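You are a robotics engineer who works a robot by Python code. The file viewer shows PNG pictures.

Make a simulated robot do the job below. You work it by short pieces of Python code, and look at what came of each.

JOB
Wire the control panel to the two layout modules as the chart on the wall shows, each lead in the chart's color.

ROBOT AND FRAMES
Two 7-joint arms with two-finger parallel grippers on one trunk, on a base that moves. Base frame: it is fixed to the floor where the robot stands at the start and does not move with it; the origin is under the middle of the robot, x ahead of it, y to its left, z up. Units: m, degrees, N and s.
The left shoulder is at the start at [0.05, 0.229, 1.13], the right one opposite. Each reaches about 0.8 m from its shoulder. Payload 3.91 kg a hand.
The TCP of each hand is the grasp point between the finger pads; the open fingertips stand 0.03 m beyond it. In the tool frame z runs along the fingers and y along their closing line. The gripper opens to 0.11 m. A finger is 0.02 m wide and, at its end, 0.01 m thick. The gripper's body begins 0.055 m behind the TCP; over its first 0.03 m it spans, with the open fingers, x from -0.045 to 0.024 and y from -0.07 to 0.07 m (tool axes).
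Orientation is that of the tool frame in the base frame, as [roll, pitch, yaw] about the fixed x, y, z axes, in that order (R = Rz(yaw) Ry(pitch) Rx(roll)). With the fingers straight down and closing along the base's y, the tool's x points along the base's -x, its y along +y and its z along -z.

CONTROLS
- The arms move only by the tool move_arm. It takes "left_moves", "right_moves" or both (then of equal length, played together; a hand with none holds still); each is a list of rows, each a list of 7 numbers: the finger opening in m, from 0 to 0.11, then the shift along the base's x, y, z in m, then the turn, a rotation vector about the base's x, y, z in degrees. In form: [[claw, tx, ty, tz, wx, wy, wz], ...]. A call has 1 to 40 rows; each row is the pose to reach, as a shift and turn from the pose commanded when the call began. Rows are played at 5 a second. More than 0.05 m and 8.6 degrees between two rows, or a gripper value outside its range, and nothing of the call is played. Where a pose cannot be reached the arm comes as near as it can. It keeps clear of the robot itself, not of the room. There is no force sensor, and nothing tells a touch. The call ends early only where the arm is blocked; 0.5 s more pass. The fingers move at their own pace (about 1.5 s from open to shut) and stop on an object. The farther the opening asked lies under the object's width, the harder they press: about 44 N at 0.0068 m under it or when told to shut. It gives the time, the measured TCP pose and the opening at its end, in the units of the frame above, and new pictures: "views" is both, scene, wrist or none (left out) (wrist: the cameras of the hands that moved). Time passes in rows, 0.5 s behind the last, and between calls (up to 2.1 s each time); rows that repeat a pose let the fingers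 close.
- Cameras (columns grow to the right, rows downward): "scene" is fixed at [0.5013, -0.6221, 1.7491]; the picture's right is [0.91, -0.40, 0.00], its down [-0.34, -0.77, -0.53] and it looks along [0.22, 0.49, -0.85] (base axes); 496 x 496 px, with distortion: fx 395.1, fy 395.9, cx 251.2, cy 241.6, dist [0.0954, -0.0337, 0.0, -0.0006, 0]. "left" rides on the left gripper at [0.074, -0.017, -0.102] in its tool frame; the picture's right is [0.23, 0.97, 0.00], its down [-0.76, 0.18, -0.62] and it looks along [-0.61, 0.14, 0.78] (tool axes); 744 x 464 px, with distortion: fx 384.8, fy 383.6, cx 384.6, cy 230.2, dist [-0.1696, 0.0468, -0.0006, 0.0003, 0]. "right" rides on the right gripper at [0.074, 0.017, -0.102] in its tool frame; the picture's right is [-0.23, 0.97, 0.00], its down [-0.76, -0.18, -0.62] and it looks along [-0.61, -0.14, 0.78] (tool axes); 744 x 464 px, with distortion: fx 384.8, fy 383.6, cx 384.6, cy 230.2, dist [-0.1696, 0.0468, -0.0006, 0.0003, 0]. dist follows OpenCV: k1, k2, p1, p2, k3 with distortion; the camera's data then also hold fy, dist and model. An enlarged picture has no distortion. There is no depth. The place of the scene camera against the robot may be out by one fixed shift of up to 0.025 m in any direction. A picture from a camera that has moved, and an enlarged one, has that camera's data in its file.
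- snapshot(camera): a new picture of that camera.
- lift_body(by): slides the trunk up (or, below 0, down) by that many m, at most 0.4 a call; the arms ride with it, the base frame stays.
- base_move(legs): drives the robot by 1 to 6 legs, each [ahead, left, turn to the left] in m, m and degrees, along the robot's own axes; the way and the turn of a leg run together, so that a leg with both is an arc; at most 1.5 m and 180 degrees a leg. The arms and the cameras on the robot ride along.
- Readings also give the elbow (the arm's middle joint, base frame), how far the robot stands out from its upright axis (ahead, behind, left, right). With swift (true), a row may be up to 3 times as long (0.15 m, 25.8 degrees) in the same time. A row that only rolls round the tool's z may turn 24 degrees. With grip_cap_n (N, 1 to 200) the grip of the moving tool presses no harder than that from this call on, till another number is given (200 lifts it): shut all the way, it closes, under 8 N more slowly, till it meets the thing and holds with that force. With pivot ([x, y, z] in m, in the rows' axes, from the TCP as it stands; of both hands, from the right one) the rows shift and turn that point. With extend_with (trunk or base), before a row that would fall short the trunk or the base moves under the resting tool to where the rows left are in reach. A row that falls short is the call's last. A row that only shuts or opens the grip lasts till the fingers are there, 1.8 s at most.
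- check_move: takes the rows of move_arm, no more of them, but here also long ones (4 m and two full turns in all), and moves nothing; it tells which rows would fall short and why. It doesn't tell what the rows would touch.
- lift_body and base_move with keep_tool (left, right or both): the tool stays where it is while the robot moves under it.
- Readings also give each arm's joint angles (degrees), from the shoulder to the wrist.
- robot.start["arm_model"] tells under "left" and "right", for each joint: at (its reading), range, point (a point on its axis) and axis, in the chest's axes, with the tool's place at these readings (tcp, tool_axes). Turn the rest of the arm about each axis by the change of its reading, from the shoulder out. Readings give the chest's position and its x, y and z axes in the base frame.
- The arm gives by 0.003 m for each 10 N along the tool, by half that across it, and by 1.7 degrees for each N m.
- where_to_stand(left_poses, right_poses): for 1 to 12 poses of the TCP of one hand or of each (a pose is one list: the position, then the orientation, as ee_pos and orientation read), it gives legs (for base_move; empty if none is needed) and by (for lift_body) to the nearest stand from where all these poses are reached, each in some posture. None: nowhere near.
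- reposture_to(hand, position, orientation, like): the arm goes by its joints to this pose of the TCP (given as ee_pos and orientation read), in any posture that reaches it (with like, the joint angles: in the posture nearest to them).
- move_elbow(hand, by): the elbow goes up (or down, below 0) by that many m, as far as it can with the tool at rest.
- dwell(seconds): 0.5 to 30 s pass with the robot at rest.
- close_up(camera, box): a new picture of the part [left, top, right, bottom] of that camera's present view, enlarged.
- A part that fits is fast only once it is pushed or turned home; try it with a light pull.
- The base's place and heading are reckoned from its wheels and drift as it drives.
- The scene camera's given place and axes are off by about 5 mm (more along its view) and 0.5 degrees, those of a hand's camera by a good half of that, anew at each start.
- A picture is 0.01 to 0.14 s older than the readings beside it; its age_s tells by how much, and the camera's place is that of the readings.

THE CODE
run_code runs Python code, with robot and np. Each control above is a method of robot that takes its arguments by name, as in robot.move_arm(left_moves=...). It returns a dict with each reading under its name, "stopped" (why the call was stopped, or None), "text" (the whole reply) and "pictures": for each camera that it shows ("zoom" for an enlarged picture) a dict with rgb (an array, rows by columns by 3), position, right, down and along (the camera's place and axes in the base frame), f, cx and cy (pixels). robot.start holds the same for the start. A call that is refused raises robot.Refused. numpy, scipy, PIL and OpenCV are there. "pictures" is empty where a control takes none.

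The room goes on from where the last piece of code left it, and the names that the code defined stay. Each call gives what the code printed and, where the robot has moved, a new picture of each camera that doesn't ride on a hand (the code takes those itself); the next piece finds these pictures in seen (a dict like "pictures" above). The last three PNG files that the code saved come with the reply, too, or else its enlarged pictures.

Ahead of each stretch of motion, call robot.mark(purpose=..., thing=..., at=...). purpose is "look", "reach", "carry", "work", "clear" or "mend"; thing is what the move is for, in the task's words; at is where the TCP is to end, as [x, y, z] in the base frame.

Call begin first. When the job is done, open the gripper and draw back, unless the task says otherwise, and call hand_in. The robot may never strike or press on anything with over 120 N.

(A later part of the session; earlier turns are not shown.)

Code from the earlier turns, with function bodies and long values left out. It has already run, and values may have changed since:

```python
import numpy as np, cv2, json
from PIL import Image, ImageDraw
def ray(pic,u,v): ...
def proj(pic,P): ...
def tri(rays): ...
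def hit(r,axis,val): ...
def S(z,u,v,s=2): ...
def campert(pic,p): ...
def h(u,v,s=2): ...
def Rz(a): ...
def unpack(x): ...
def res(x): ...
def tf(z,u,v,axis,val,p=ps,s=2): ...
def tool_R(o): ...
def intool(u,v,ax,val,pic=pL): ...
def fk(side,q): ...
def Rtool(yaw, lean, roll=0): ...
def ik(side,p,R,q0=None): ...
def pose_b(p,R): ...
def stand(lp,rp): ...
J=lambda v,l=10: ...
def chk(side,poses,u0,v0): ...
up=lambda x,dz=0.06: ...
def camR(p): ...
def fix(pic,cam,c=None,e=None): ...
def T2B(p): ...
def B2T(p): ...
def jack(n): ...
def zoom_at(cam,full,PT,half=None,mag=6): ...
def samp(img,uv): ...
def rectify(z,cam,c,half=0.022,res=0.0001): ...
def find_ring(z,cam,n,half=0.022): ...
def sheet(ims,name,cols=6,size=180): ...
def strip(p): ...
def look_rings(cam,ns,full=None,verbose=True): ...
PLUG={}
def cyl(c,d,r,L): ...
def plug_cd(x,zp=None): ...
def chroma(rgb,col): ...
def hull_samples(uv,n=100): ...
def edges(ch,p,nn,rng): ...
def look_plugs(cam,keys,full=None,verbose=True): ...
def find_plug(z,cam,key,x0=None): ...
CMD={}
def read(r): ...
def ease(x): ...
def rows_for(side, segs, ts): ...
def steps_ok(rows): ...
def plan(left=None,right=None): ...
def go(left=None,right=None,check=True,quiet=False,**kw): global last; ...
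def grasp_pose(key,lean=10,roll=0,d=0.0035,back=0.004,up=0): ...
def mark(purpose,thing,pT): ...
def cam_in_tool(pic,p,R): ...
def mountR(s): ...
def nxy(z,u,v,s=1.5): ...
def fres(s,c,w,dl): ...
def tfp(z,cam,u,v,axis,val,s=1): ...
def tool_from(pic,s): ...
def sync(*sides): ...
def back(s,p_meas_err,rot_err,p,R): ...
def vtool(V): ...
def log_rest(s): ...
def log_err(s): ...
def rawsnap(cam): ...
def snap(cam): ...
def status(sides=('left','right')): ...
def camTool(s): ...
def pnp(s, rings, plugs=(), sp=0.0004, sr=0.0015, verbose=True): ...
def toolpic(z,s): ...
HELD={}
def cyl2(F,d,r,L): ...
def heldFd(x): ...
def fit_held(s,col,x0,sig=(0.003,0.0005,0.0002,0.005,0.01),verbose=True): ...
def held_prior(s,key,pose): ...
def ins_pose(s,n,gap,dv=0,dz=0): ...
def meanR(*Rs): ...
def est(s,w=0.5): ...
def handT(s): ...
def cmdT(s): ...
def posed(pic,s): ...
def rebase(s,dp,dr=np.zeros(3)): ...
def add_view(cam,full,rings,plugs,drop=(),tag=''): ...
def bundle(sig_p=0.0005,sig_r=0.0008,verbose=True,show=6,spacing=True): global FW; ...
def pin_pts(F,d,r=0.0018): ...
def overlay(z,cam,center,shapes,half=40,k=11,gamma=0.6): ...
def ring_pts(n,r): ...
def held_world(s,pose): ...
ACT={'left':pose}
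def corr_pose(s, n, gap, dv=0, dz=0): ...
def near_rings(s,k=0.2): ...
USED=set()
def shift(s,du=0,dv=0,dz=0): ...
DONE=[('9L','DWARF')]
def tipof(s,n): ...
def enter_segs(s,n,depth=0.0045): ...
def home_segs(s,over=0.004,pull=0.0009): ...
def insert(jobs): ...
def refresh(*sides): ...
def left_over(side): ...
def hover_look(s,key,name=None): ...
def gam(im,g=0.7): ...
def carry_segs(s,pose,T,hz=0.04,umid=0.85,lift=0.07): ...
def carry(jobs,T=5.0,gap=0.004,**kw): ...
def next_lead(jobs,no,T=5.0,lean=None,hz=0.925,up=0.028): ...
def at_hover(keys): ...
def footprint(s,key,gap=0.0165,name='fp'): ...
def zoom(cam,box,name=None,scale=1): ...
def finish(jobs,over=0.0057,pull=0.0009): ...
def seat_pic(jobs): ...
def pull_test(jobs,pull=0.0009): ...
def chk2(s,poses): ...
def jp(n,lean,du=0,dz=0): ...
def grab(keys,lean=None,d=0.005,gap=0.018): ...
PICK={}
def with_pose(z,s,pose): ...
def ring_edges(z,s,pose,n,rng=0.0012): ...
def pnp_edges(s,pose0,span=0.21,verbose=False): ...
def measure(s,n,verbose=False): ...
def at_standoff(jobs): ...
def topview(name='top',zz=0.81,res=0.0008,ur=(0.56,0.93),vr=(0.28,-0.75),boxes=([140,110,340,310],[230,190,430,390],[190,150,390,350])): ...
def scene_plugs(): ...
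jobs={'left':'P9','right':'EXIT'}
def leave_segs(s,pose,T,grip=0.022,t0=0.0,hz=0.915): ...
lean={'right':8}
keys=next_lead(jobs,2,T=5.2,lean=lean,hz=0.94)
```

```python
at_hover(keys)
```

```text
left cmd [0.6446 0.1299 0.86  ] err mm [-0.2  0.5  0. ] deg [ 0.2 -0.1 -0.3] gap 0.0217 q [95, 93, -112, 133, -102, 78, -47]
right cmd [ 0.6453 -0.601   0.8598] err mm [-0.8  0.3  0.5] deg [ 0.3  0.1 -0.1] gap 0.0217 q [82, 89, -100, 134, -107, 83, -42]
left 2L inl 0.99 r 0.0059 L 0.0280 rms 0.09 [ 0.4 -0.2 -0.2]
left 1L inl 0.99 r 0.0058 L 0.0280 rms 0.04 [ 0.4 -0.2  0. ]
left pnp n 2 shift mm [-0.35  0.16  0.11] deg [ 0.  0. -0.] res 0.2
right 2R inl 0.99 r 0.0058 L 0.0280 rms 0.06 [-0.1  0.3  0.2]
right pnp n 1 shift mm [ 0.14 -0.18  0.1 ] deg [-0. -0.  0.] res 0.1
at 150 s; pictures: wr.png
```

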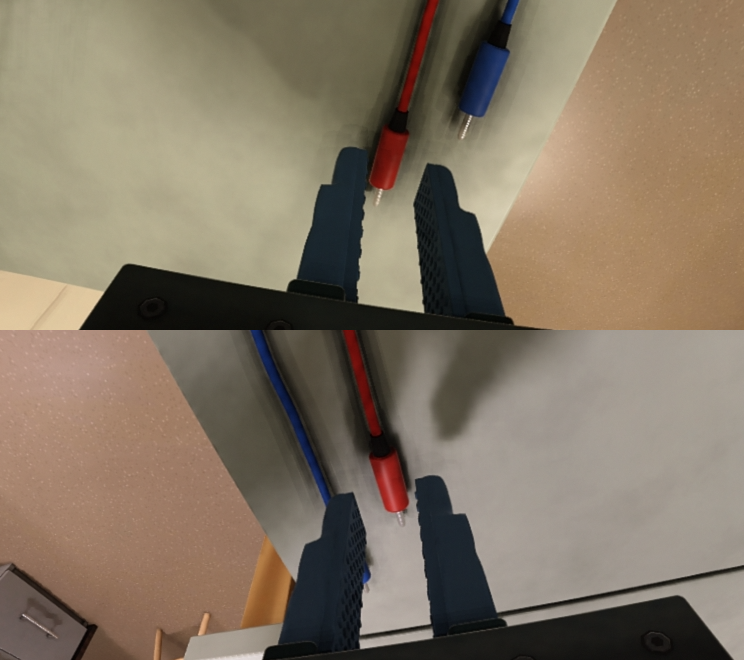

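```python
grab(keys,lean,d=0.0053)
for s in PICK: print(s,[(q['key'],round(q['inl'],2),np.round((q['x']-PLUG[q['key']])*[1000,1000,57.3],1)) for q in PICK[s][2]])
status()
```

```text
left pnp n 1 shift mm [-0.24  0.15  0.14] deg [-0.  0. -0.] res 0.1
left held: front [-17.47  -0.14  24.6 ] pitch,yaw [-0.06 -0.01] prior [-17.71   0.    24.58] n 30 rms px 0.3
left gap 0.0104
right held: front [-17.32   0.14  27.94] pitch,yaw [ 8.26 -0.01] prior [-17.68   0.    27.94] n 32 rms px 0.3
right gap 0.0103
left [('1L', np.float64(0.98), array([ 0.3, -0.2,  0. ]))]
right []
left cmd [0.6451 0.1295 0.8311] err mm [-0.8  1.2 -0.2] deg [ 0.2  0.1 -0. ] gap 0.0104 q [91, 91, -114, 131, -105, 72, -46]
right cmd [ 0.6455 -0.6009  0.8316] err mm [-0.3 -0.2  0.1] deg [ 0.  -0.1  0. ] gap 0.0103 q [79, 87, -103, 132, -112, 78, -41]
at 152 s; pictures: scene, held.png
```

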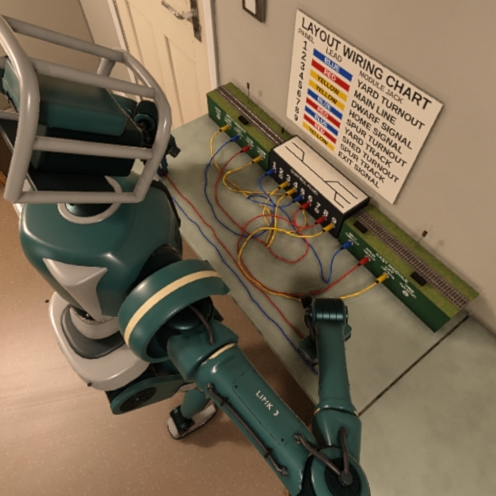

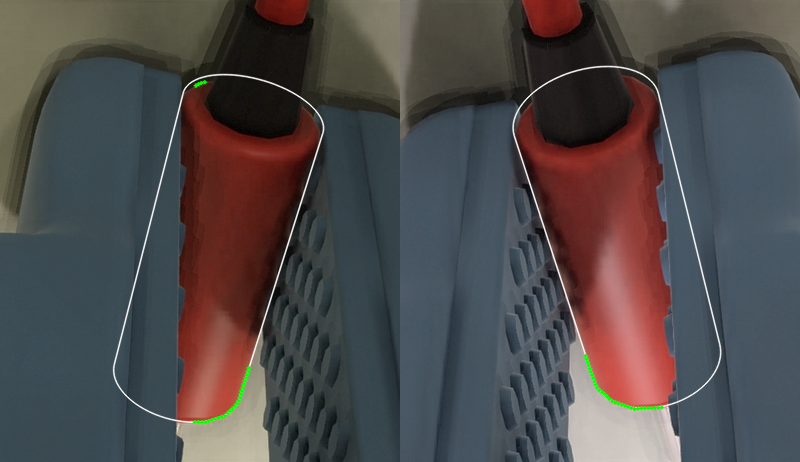

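```python
def carry_segs(s,pose,T,hz=0.04,umid=0.85,lift=0.07):
    p0,R0_=cmdT(s); p1=p0+[0,0,lift]; p1b=p1+[0.08,0,0]
    p2=np.array([min(0.866,pose[0][0]),pose[0][1],pose[0][2]+hz])
    return [(p1,None,None,0,1.4),(p1b,None,None,0.2,2.0),(p2,pose[1],None,0.6,T-0.9),(pose[0],None,None,T-1.3,T)]
jobs={'left':'MAIN','right':'P2'}
mark('carry','red lead to MAIN LINE and panel jack 2',ins_pose('right','P2',0.004)[0])
go(left=carry_segs('left',ins_pose('left','MAIN',0.004),5.2,hz=0.03,lift=0.075),right=carry_segs('right',ins_pose('right','P2',0.004),5.4,hz=0.06,lift=0.095),quiet=True)
```

```text
at 158 s; pictures: scene
```

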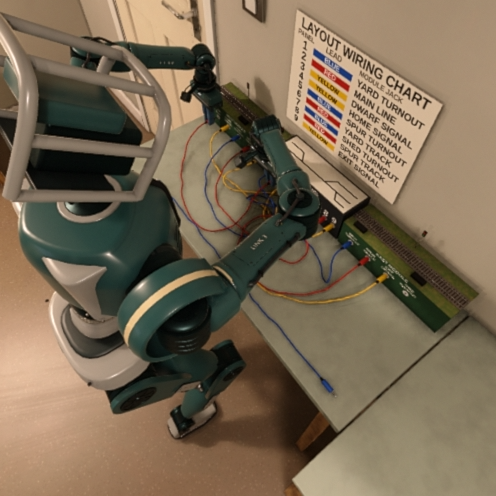

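```python
at_standoff(jobs)
```

```text
left cmd [0.8736 0.1999 0.8669] err mm [0.3 0.8 0.4] deg [-0.2 -0.1  0.2] gap 0.0104 q [94, 59, -109, 74, -83, 74, -165]
right cmd [ 0.8699 -0.1297  0.8674] err mm [ 0.7 -0.6  0.9] deg [0.1 0.1 0.1] gap 0.0103 q [84, -8, -96, 59, -98, 78, -111]
left {'MAIN': 20, 'HOME': 62, 'YTURN': 63} mad 0.03 mm vs centres [-0.22  1.44 -0.14]
left MAIN rings 0 3 | tip-jack [-4.    1.9   0.13] dir deg [0.3  0.15] | actual-cmd [0.   1.83 0.1 ] | slip [-0.    0.01]
right {'DWARF': 62, 'P1': 62, 'P2': 37, 'P4': 63, 'P5': 62, 'P6': 63, 'P7': 90, 'P8': 63} mad 0.03 mm vs centres [0.03 0.23 0.28]
right P2 rings 1 8 | tip-jack [-3.59 -0.13  1.  ] dir deg [ 0.   -0.03] | actual-cmd [ 0.41 -0.13  1.  ] | slip [ 0.22 -0.09]
at 158 s; pictures: wr.png, held.png
```

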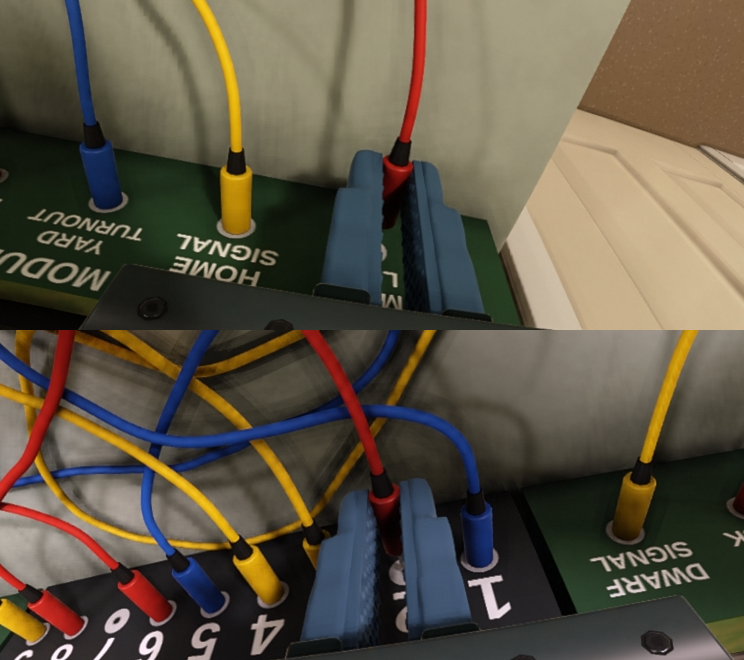

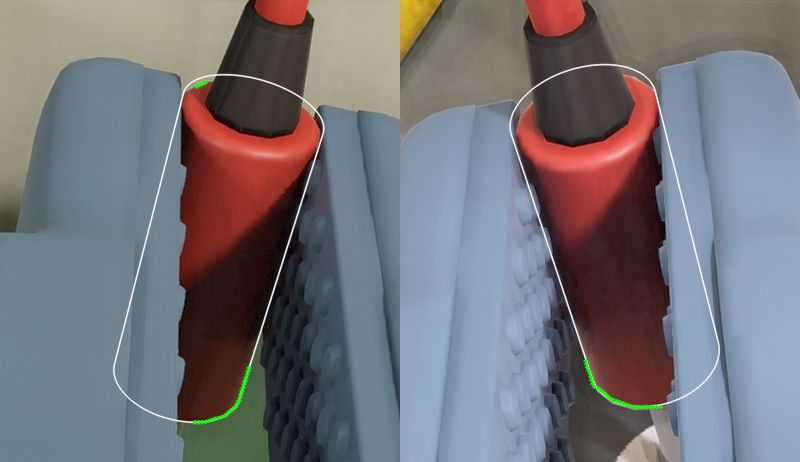

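```python
pose2,info=pnp_edges('left',ACT['left'],span=0.26,verbose=True)
z=zoom('left',[60,150,460,300]); zt=with_pose(z,'left',pose2); im=cv2.resize(gam(z['rgb']),None,fx=1.6,fy=1.6,interpolation=cv2.INTER_CUBIC)
for n in ('MAIN','HOME','YTURN'): cv2.polylines(im,[(((proj(zt,ring_pts(n,0.0081))+.5)*1.6-.5)*16).astype(np.int32)],True,(255,0,255),1,cv2.LINE_AA,4)
Image.fromarray(im).save('chk.png')
```

```text
left {'MAIN': 20, 'HOME': 62, 'YTURN': 63} mad 0.03 mm vs centres [0. 0. 0.]
at 158 s; pictures: chk.png
```

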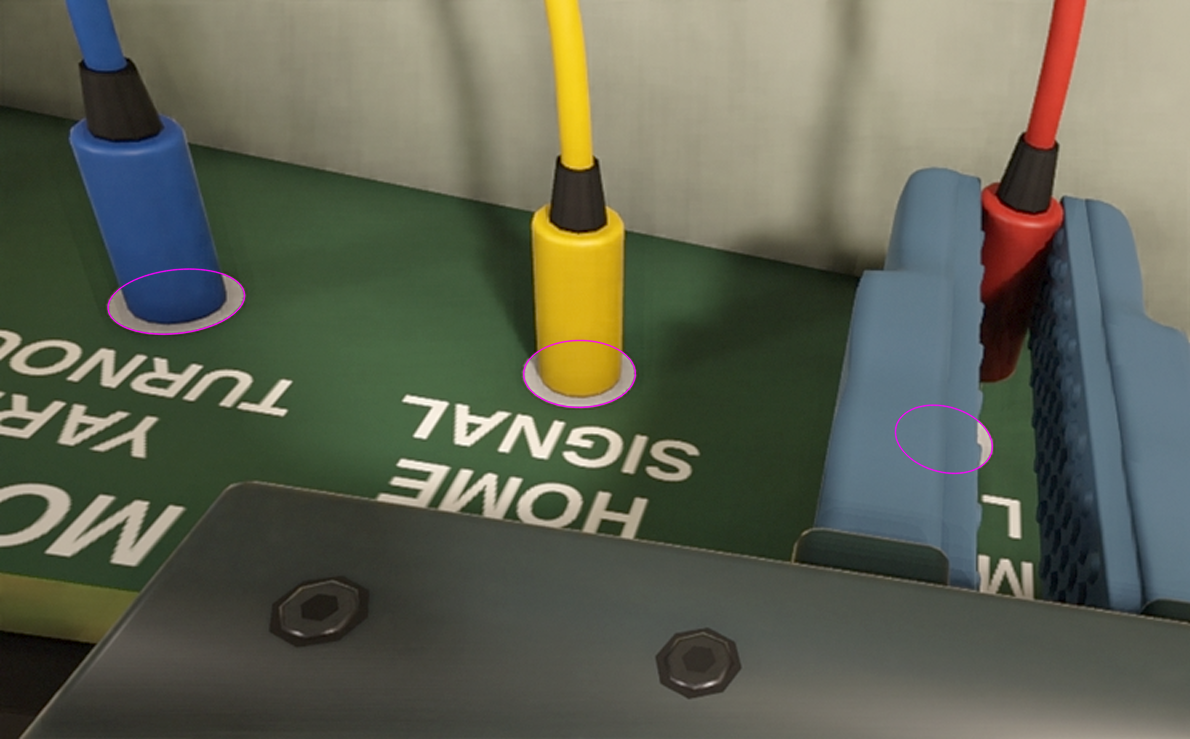

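```python
_pe=pnp_edges
def pnp_edges(s,pose0,span=0.21,verbose=False):
    pose,info=_pe(s,pose0,span,verbose)
    if np.linalg.norm(pose[0]-pose0[0])>0.001: pose,info=_pe(s,pose,span,verbose)
    return pose,info
insert(jobs); scene_plugs(); topview()
```

```text
left MAIN rings 0 3 | tip-jack [3.14 0.01 0.18] dir deg [-0.13 -0.48] | actual-cmd [-1.35  1.87  0.39] | slip [0.04 0.04]
right P2 rings 1 8 | tip-jack [3.01 0.26 0.16] dir deg [-0.08  0.14] | actual-cmd [-1.07  0.14  1.13] | slip [ 0.2  -0.05]
left MAIN rings 0 3 | tip-jack [13.29  0.04  0.15] dir deg [-0.03 -1.1 ] | actual-cmd [-5.61  1.88  0.51] | slip [ 0.18 -0.03]
right P2 rings 1 9 | tip-jack [13.39  0.23  0.17] dir deg [-0.08 -0.36] | actual-cmd [-5.1   0.12  1.26] | slip [ 0.2 -0.1]
left MAIN rings 0 3 | tip-jack [13.3   0.04  0.25] dir deg [-0.06 -0.36] | actual-cmd [0.91 1.88 0.43] | slip [ 0.2  -0.01]
right P2 rings 1 9 | tip-jack [13.39  0.21  0.21] dir deg [0.02 0.22] | actual-cmd [1.32 0.08 1.17] | slip [ 0.19 -0.08]
seated and holding
1L -
1R inl 1.00 [-0.   0.3  0. ]
at 162 s; pictures: scene, seat.png, top.png
```

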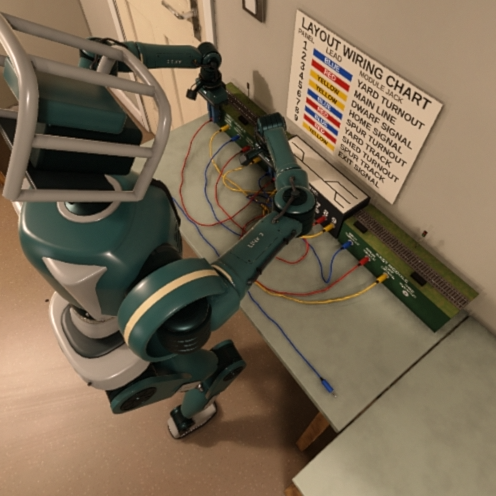

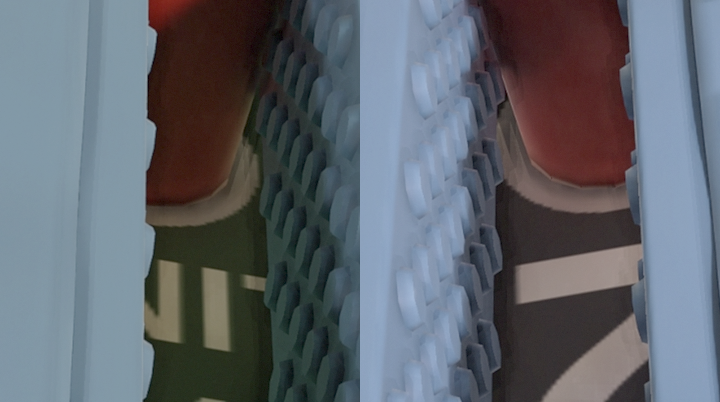

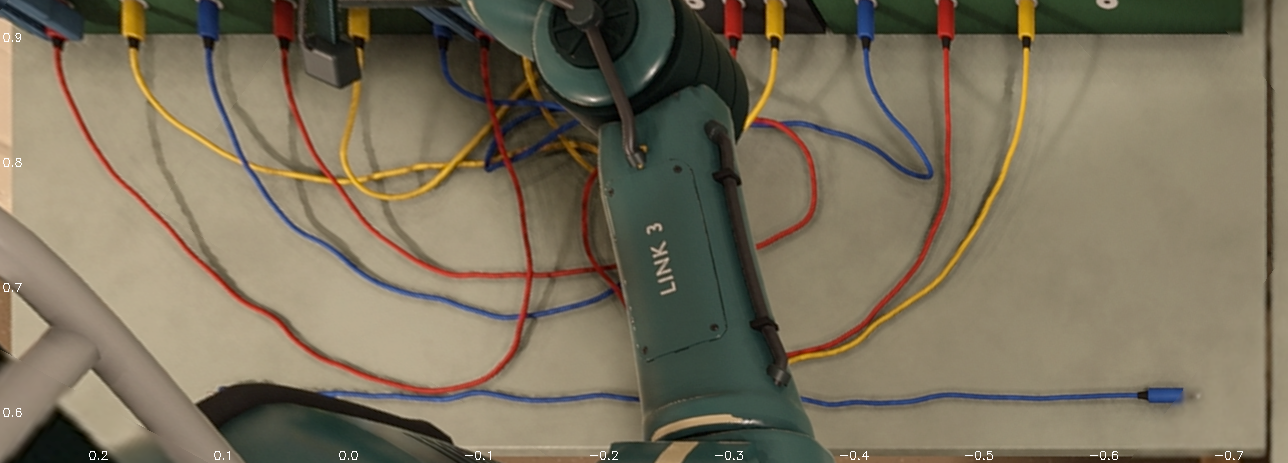

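```python
lean={}
def leave_segs(s,pose,T,grip=0.022,t0=0.0,hz=0.915):
    p0,_=cmdT(s); p1=np.array([p0[0]-0.012,p0[1],hz]); p2=np.array([pose[0][0],pose[0][1],max(hz,pose[0][2])])
    return [(None,None,0.0185,t0,t0+0.2),(p1,None,None,t0+0.6,t0+1.6),(p2,pose[1],grip,t0+1.2,T),(pose[0],None,None,T-2.1,T-0.1)]
HZ={'left':0.915,'right':0.945}; ok=True; sg={}
for s,k in (('left','1L'),('right','1R')):
    sg[s]=leave_segs(s,grasp_pose(k,0,0,d=0.0045,up=0.025),5.2,hz=HZ[s])
rows=plan(**sg); t=robot.check_move(left_moves=rows['left'],right_moves=rows['right'])['text']; print(t)
for s in rows: print(s,np.round([B2T(CMD[s]['p']+r[1:4]) for r in rows[s][6::3]],3).tolist())
if 'every row' in t:
    for s,n in jobs.items(): USED.add(n); DONE.append((HELD[s]['key'],n))
    keys={'left':'1L','right':'1R'}
    mark('reach','the two plugs of the last blue lead',grasp_pose('1L',0,0,d=0.0045)[0])
    go(**sg,quiet=True)
```

```text
every row is in reach
left [[0.877, 0.197, 0.91], [0.851, 0.186, 0.915], [0.804, 0.166, 0.915], [0.747, 0.142, 0.915], [0.69, 0.117, 0.899], [0.643, 0.098, 0.873], [0.618, 0.087, 0.857]]
right [[0.873, -0.133, 0.937], [0.847, -0.183, 0.945], [0.801, -0.276, 0.945], [0.745, -0.389, 0.944], [0.688, -0.502, 0.92], [0.642, -0.594, 0.882], [0.617, -0.645, 0.858]]
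at 168 s; pictures: scene
```

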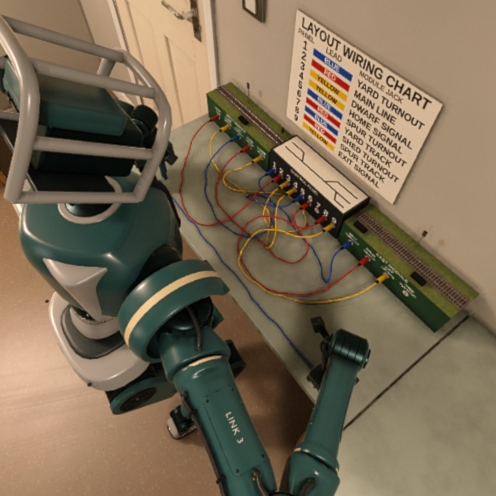

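```python
at_hover(keys); topview()
```

```text
left cmd [0.6162 0.0859 0.857 ] err mm [-0.7  0.3  1.1] deg [ 0.  -0.1  0.1] gap 0.022 q [90, 91, -110, 142, -106, 77, -36]
right cmd [ 0.6151 -0.6485  0.857 ] err mm [0.  1.6 0. ] deg [ 0.1 -0.4  0. ] gap 0.0213 q [79, 103, -98, 130, -100, 74, -61]
left 1L inl 1.00 r 0.0058 L 0.0280 rms 0.06 [ 0.7 -0.9  0.2]
left pnp n 1 shift mm [-0.63  0.63  0.37] deg [0. 0. 0.] res 0.4
right 1R inl 1.00 r 0.0057 L 0.0280 rms 0.06 [-0.3 -0.2 -0.2]
right pnp n 1 shift mm [ 0.29  0.12 -0.09] deg [ 0. -0.  0.] res 0.1
at 168 s; pictures: wr.png, top.png
```

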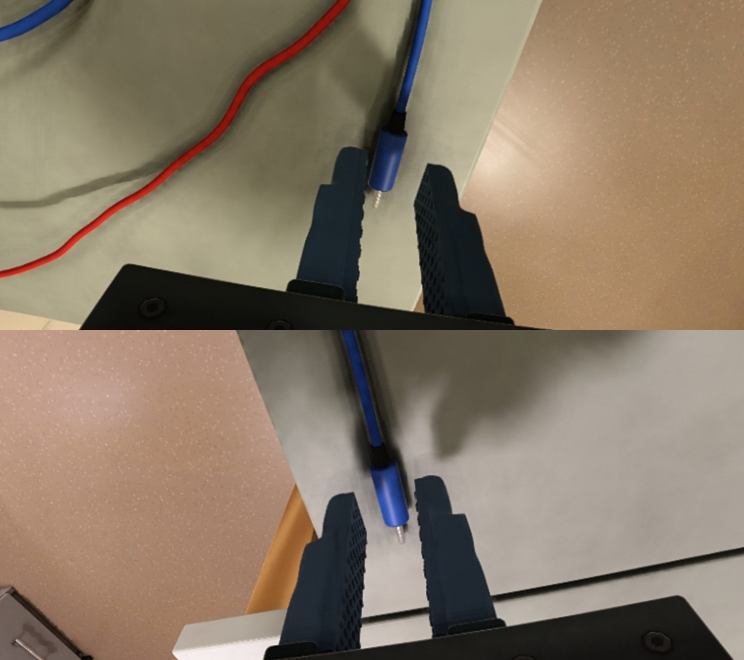

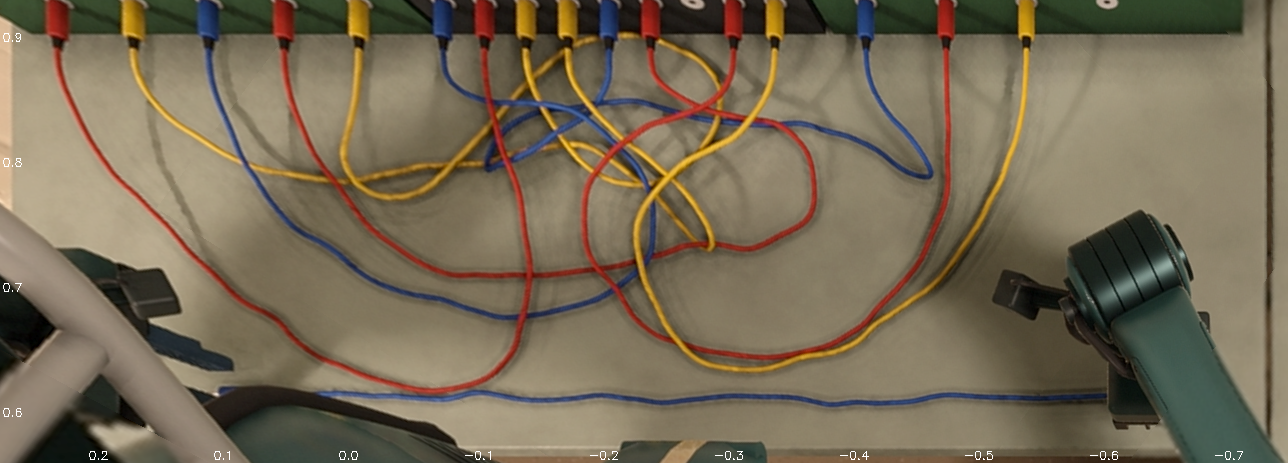

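```python
grab(keys,lean,d=0.0053); status()
```

```text
left held: front [-17.84  -0.11  24.44] pitch,yaw [ 0.08 -0.01] prior [-17.84   0.    24.43] n 30 rms px 0.2
left gap 0.0104
right held: front [-16.44   0.14  24.25] pitch,yaw [-0.07  0.03] prior [-17.03   0.    24.24] n 28 rms px 0.2
right gap 0.0102
left cmd [0.6173 0.0851 0.8303] err mm [-0.7  1.8  1.2] deg [ 0.2 -0.1 -0.1] gap 0.0104 q [86, 89, -113, 140, -111, 73, -35]
right cmd [ 0.6148 -0.6494  0.8313] err mm [-0.4 -0.2 -1.1] deg [ 0.1 -0.1 -0.2] gap 0.0102 q [77, 101, -101, 128, -103, 69, -60]
at 170 s; pictures: scene, held.png
```

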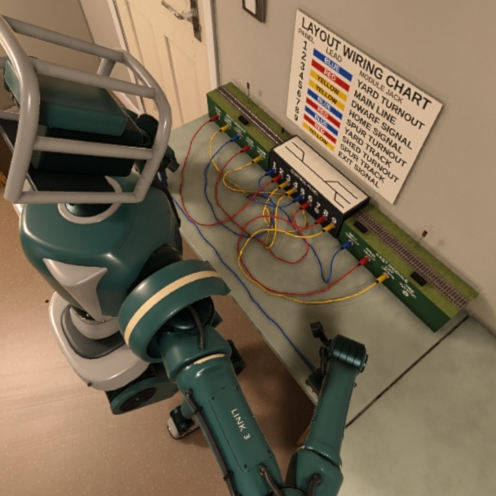

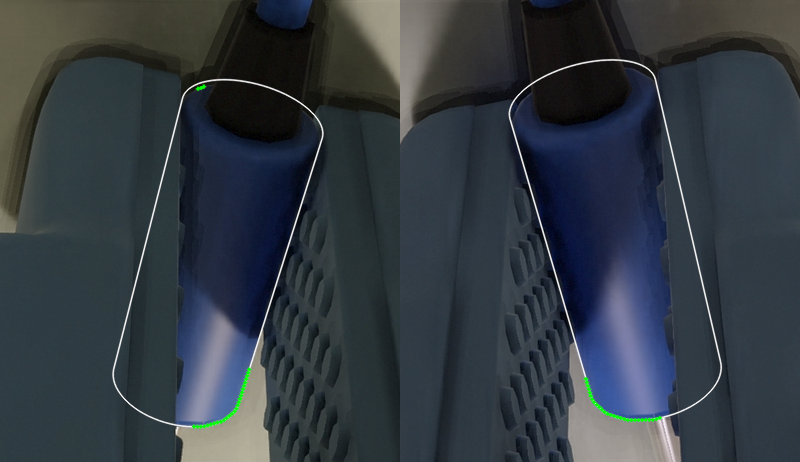

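```python
for s,zz in (('left',0.0247),('right',0.0245)):
    x0=HELD[s]['x'].copy(); x0[2]=zz; HELD[s]['x'],_,_=fit_held(s,'blue',x0,sig=(0.003,0.0002,0.0001,0.002,0.003))
def carry_segs(s,pose,T,hz=0.04,lift=0.07):
    p0,R0_=cmdT(s); p1=p0+[0,0,lift]; p1b=p1+[0.10,0,0]
    p2=np.array([min(0.871,pose[0][0]),pose[0][1],pose[0][2]+hz])
    return [(p1,None,None,0,1.6),(p1b,None,None,0.1,1.9),(p2,pose[1],None,0.8,T-0.9),(pose[0],None,None,T-1.3,T)]
jobs={'left':'P7','right':'SHED'}
mark('carry','blue lead to panel jack 7 and SHED TURNOUT',ins_pose('left','P7',0.004)[0])
go(left=carry_segs('left',ins_pose('left','P7',0.004),5.6,hz=0.06,lift=0.095),right=carry_segs('right',ins_pose('right','SHED',0.004),5.4,hz=0.03,lift=0.075),quiet=True)
Image.fromarray(snap('left')['rgb'][:330]).save('wr.png')
```

```text
left held: front [-18.05  -0.07  24.7 ] pitch,yaw [ 0.08 -0.02] prior [-17.84  -0.11  24.7 ] n 30 rms px 0.2
right held: front [-16.65   0.11  24.5 ] pitch,yaw [-0.07  0.1 ] prior [-16.44   0.14  24.5 ] n 30 rms px 0.4
Traceback (most recent call last):
  File "code95", line 11, in <module>
    Image.fromarray(snap('left')['rgb'][:330]).save('wr.png')
                    ~~~~^^^^^^^^
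  File "code25", line 34, in snap
    p=rawsnap(cam); return p if cam=='scene' else posed(p,cam)
                                                  ~~~~~^^^^^^^
  File "code32", line 13, in posed
    q=dict(pic); p,R=est(s); q['position']=p+R@MP[s]; q['right'],q['down'],q['along']=(R@mountR(s)).T; return q
                     ~~~^^^
  File "code32", line 8, in est
    m=MEAS[s]; return (1-w)*CMD[s]['p']+w*(m['p']+m['pc'])/2, meanR(m['R'],m['Rc'])
                                                  ~^^^^^^
KeyError: 'pc'
at 176 s; pictures: scene, 1545_zoom.png, 1546_zoom.png
```

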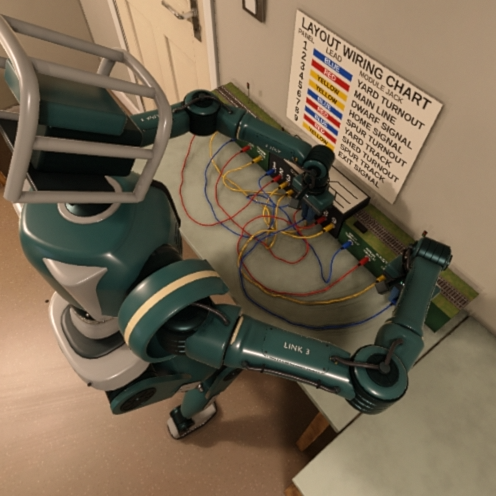

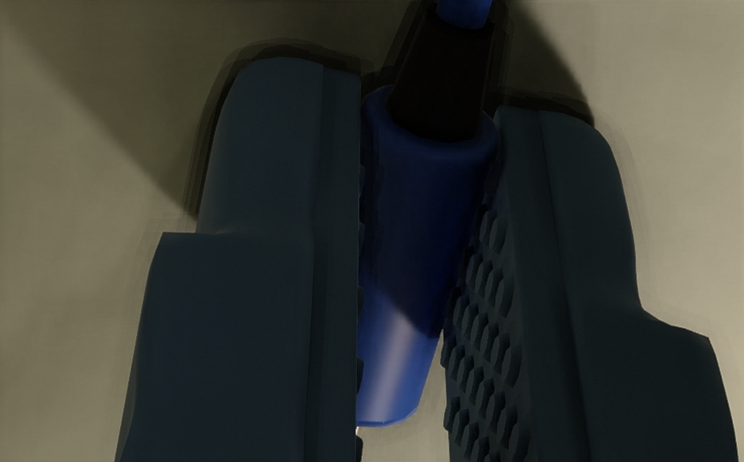

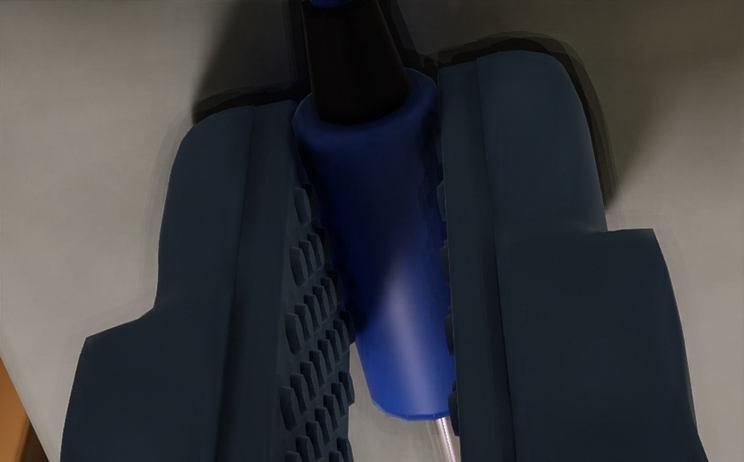

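```python
at_standoff(jobs)
```

```text
left cmd [ 0.8729 -0.2895  0.8669] err mm [0.1 0.3 0.2] deg [ 0.1  0.1 -0.1] gap 0.0102 q [86, -2, -98, 59, -88, 81, -117]
right cmd [ 0.8744 -0.6096  0.8668] err mm [ 0.2 -0.6 -0.8] deg [-0.   0.1 -0.1] gap 0.0102 q [81, 56, -89, 79, -93, 82, -156]
left {'P1': 64, 'P2': 64, 'P3': 61, 'P4': 50, 'P5': 63, 'P7': 31, 'P8': 62, 'P9': 62, 'STURN': 63} mad 0.03 mm vs centres [ 0.25 -0.16 -0.36]
left P7 rings 0 9 | tip-jack [-3.75  0.02 -0.34] dir deg [-0.02 -0.15] | actual-cmd [ 0.25  0.03 -0.3 ] | slip [ 0.22 -0.02]
right {'STRACK': 63, 'EXIT': 62, 'SHED': 39} mad 0.03 mm vs centres [-0.07  0.56  0.4 ]
right SHED rings 0 3 | tip-jack [-4.04  0.18 -0.04] dir deg [-0.17 -0.11] | actual-cmd [-0.04  0.22 -0.01] | slip [ 0.04 -0.01]
at 176 s; pictures: wr.png, held.png
```

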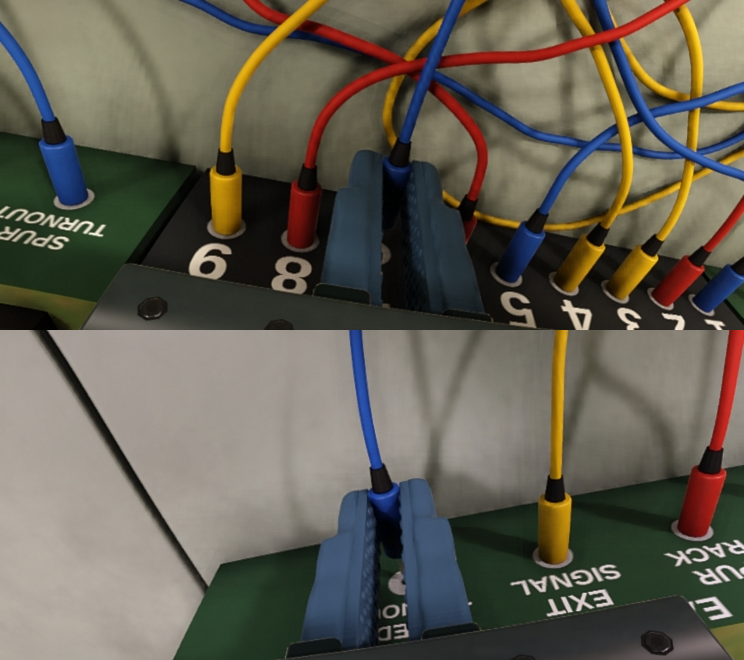

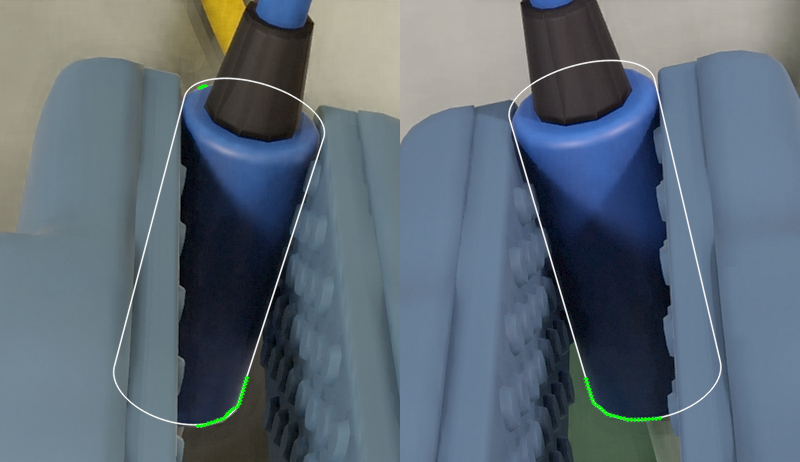

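```python
insert(jobs)
```

```text
left P7 rings 0 9 | tip-jack [ 2.99  0.16 -0.38] dir deg [-0.12  0.04] | actual-cmd [-1.26  0.22 -0.69] | slip [0.21 0.08]
right SHED rings 0 3 | tip-jack [3.44 0.16 0.35] dir deg [-0.18 -0.36] | actual-cmd [-1.1   0.42  0.43] | slip [ 0.12 -0.03]
left P7 rings 0 10 | tip-jack [13.64  0.12 -0.43] dir deg [-0.15 -0.48] | actual-cmd [-5.    0.19 -0.62] | slip [ 0.32 -0.12]
right SHED rings 0 3 | tip-jack [13.21  0.11  0.35] dir deg [-0.16 -0.88] | actual-cmd [-5.73  0.36  0.54] | slip [0.2  0.11]
left P7 rings 0 10 | tip-jack [13.83  0.15 -0.38] dir deg [-0.11  0.17] | actual-cmd [ 1.34  0.2  -0.72] | slip [ 0.34 -0.07]
right SHED rings 0 3 | tip-jack [13.22  0.11  0.39] dir deg [-0.11 -0.29] | actual-cmd [0.87 0.35 0.45] | slip [0.18 0.09]
seated and holding
at 180 s; pictures: scene, seat.png
```

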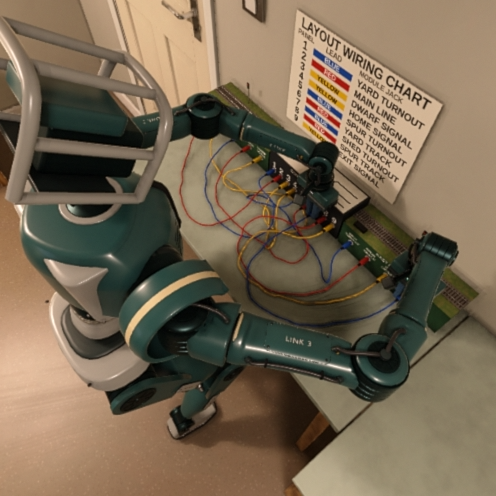

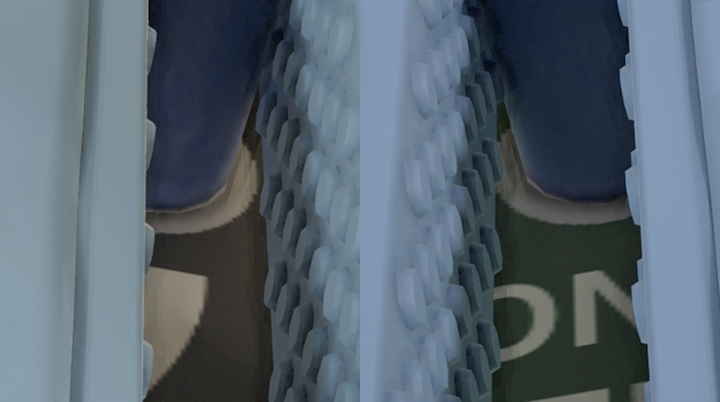

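```python
for s,n in jobs.items(): USED.add(n); DONE.append((HELD[s]['key'],n))
def away(s,p):
    p0,_=cmdT(s)
    return [(None,None,0.0185,0,0.2),(np.array([p0[0]-0.012,p0[1],0.95]),None,None,0.6,1.7),(np.array(p),Rtool(0,0),None,1.3,3.8),(None,None,0.11,1.7,3.4)]
mark('clear','the wired panel and modules',[0.76,0.0,1.0])
go(left=away('left',[0.76,-0.02,1.0]),right=away('right',[0.76,-0.52,1.0]))
Image.fromarray(np.r_[snap('left')['rgb'],snap('right')['rgb']]).save('wr.png')
print(DONE)
```

```text
rows 19 t 184.6 chest [0.4038, -0.142, 1.1244]
left cmd [ 0.76 -0.02  1.  ] err mm [-0.3 -1.   1. ] deg [ 0.3 -0.  -0.2] gap 0.1098 q [102, 54, -91, 116, -80, 94, -117]
right cmd [ 0.76 -0.52  1.  ] err mm [ 0.1 -1.4 -0.3] deg [ 0.1 -0.2  0.2] gap 0.1096 q [95, 65, -84, 114, -83, 98, -130]
[('9L', 'DWARF'), ('9R', 'P3'), ('8L', 'P5'), ('8R', 'STURN'), ('6L', 'YTRACK'), ('6R', 'P6'), ('5L', 'YTURN'), ('5R', 'P1'), ('7L', 'HOME'), ('7R', 'P4'), ('4L', 'P8'), ('4R', 'STRACK'), ('3L', 'P9'), ('3R', 'EXIT'), ('2L', 'MAIN'), ('2R', 'P2'), ('1L', 'P7'), ('1R', 'SHED')]
at 185 s; pictures: scene, wr.png
```

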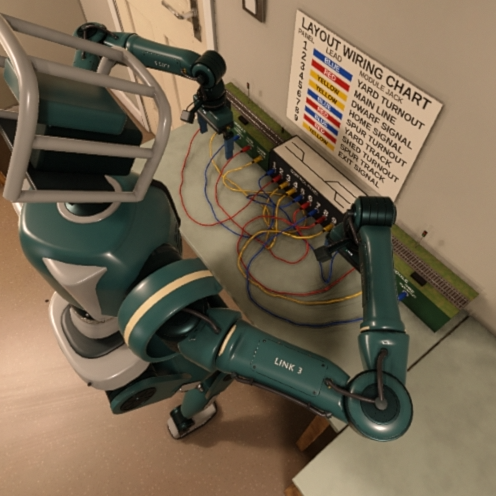

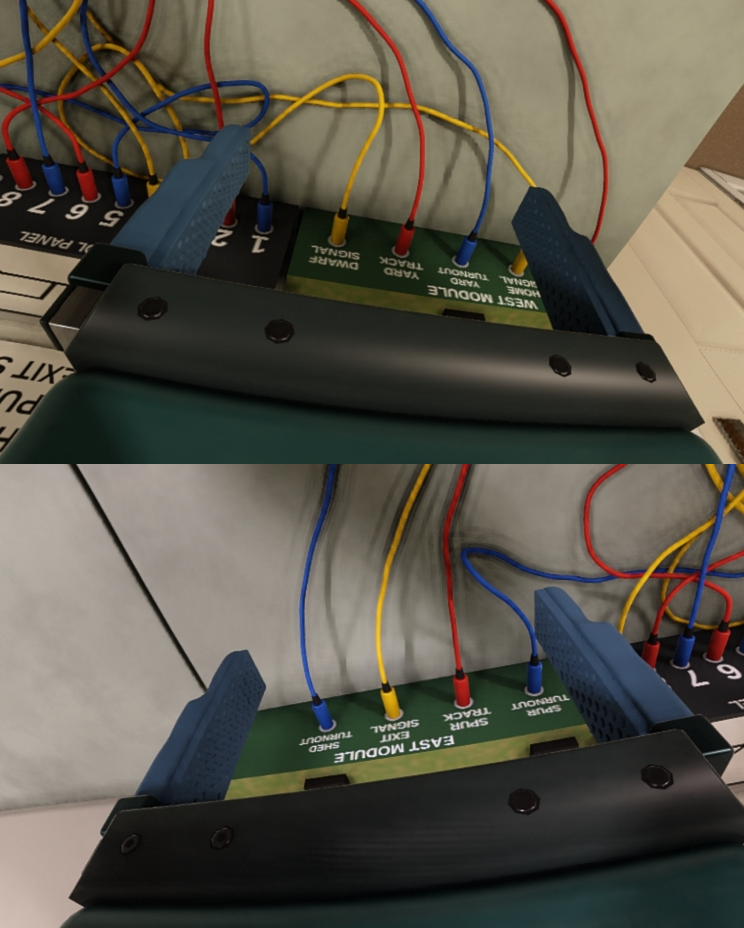

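```python
refresh(); ims=[]
src={'MAIN':'scene','HOME':'left','YTURN':'left','YTRACK':'left','DWARF':'left','P1':'left','P2':'scene','P3':'scene','P4':'scene','P5':'left','P6':'left','P7':'right','P8':'scene','P9':'scene','STURN':'right','STRACK':'right','EXIT':'right','SHED':'right'}
FU={c:snap(c) for c in ('left','right','scene')}; PO={s:pnp_edges(s,handT(s),span=0.3,verbose=True)[0] for s in ('left','right')}
for n,c in src.items():
    cen=jack(n)-[0.012,0,0]; z=zoom_at(c,FU[c],cen,mag=6)
    pr=(lambda P:proj(fix(z,c),T2B(P))) if c=='scene' else (lambda P:proj(with_pose(z,c,PO[c]),P))
    cc=pr(cen)[0]; half=np.linalg.norm(pr(cen+[0,0.027,0])[0]-cc); k=95/half
    im=gam(cv2.warpAffine(z['rgb'],np.array([[k,0,95-cc[0]*k],[0,k,95-cc[1]*k]]),(190,190),flags=cv2.INTER_CUBIC)).copy()
    uv=(pr(cyl(jack(n)-[0.014,0,0],np.array([1.,0,0]),0.006,0.028))-cc)*k+95
    cv2.polylines(im,[(cv2.convexHull(uv.astype(np.float32))*16).astype(np.int32)],True,(0,255,0),1,cv2.LINE_AA,4); cv2.putText(im,n,(3,14),0,0.5,(255,255,255),1); ims.append(im)
sheet(ims,'final',cols=6,size=190); topview()
```

```text
left {'HOME': 64, 'YTURN': 64, 'YTRACK': 63, 'DWARF': 62, 'P1': 64, 'P2': 45, 'P5': 64, 'P6': 64, 'P7': 64} mad 0.02 mm vs centres [-0.18  0.02  0.26]
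right {'P6': 64, 'P7': 63, 'STURN': 63, 'STRACK': 64, 'EXIT': 64, 'SHED': 63} mad 0.03 mm vs centres [-0.47  0.86 -0.06]
at 185 s; pictures: final.png, top.png
```

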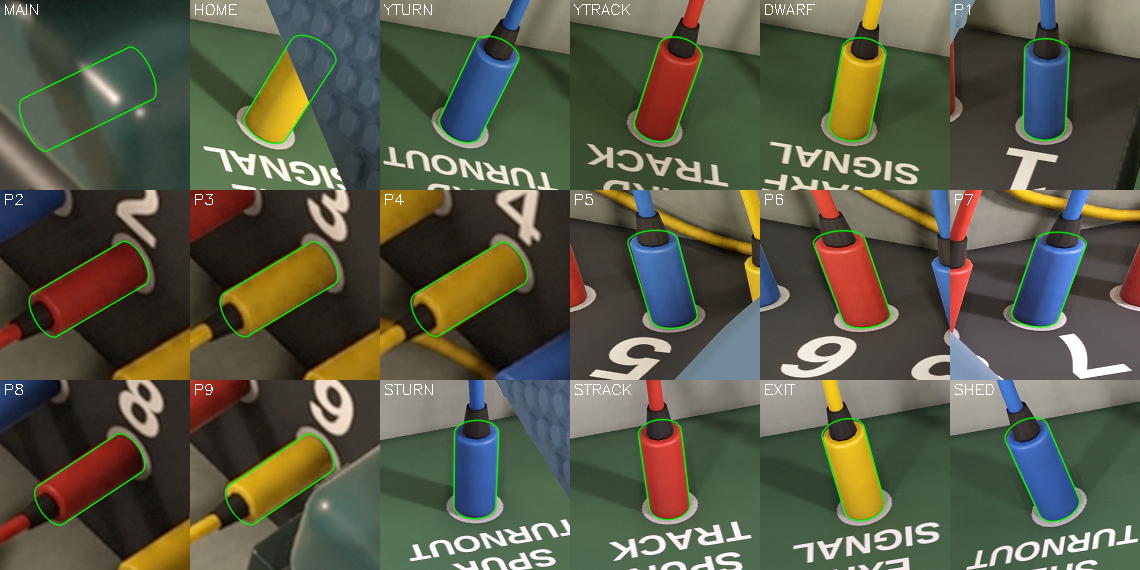

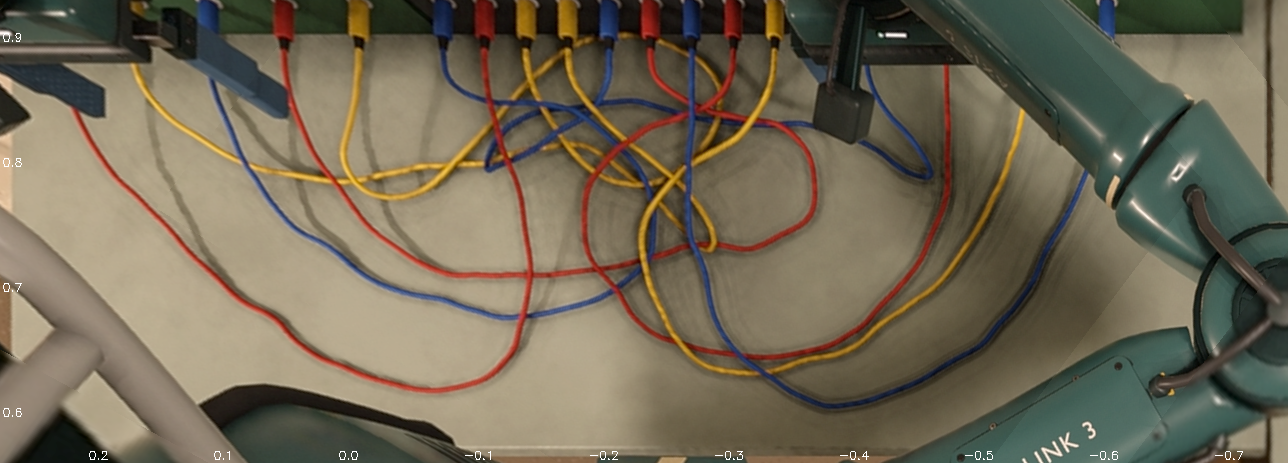

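Request:
hand_in()

```text
Handed in.
```

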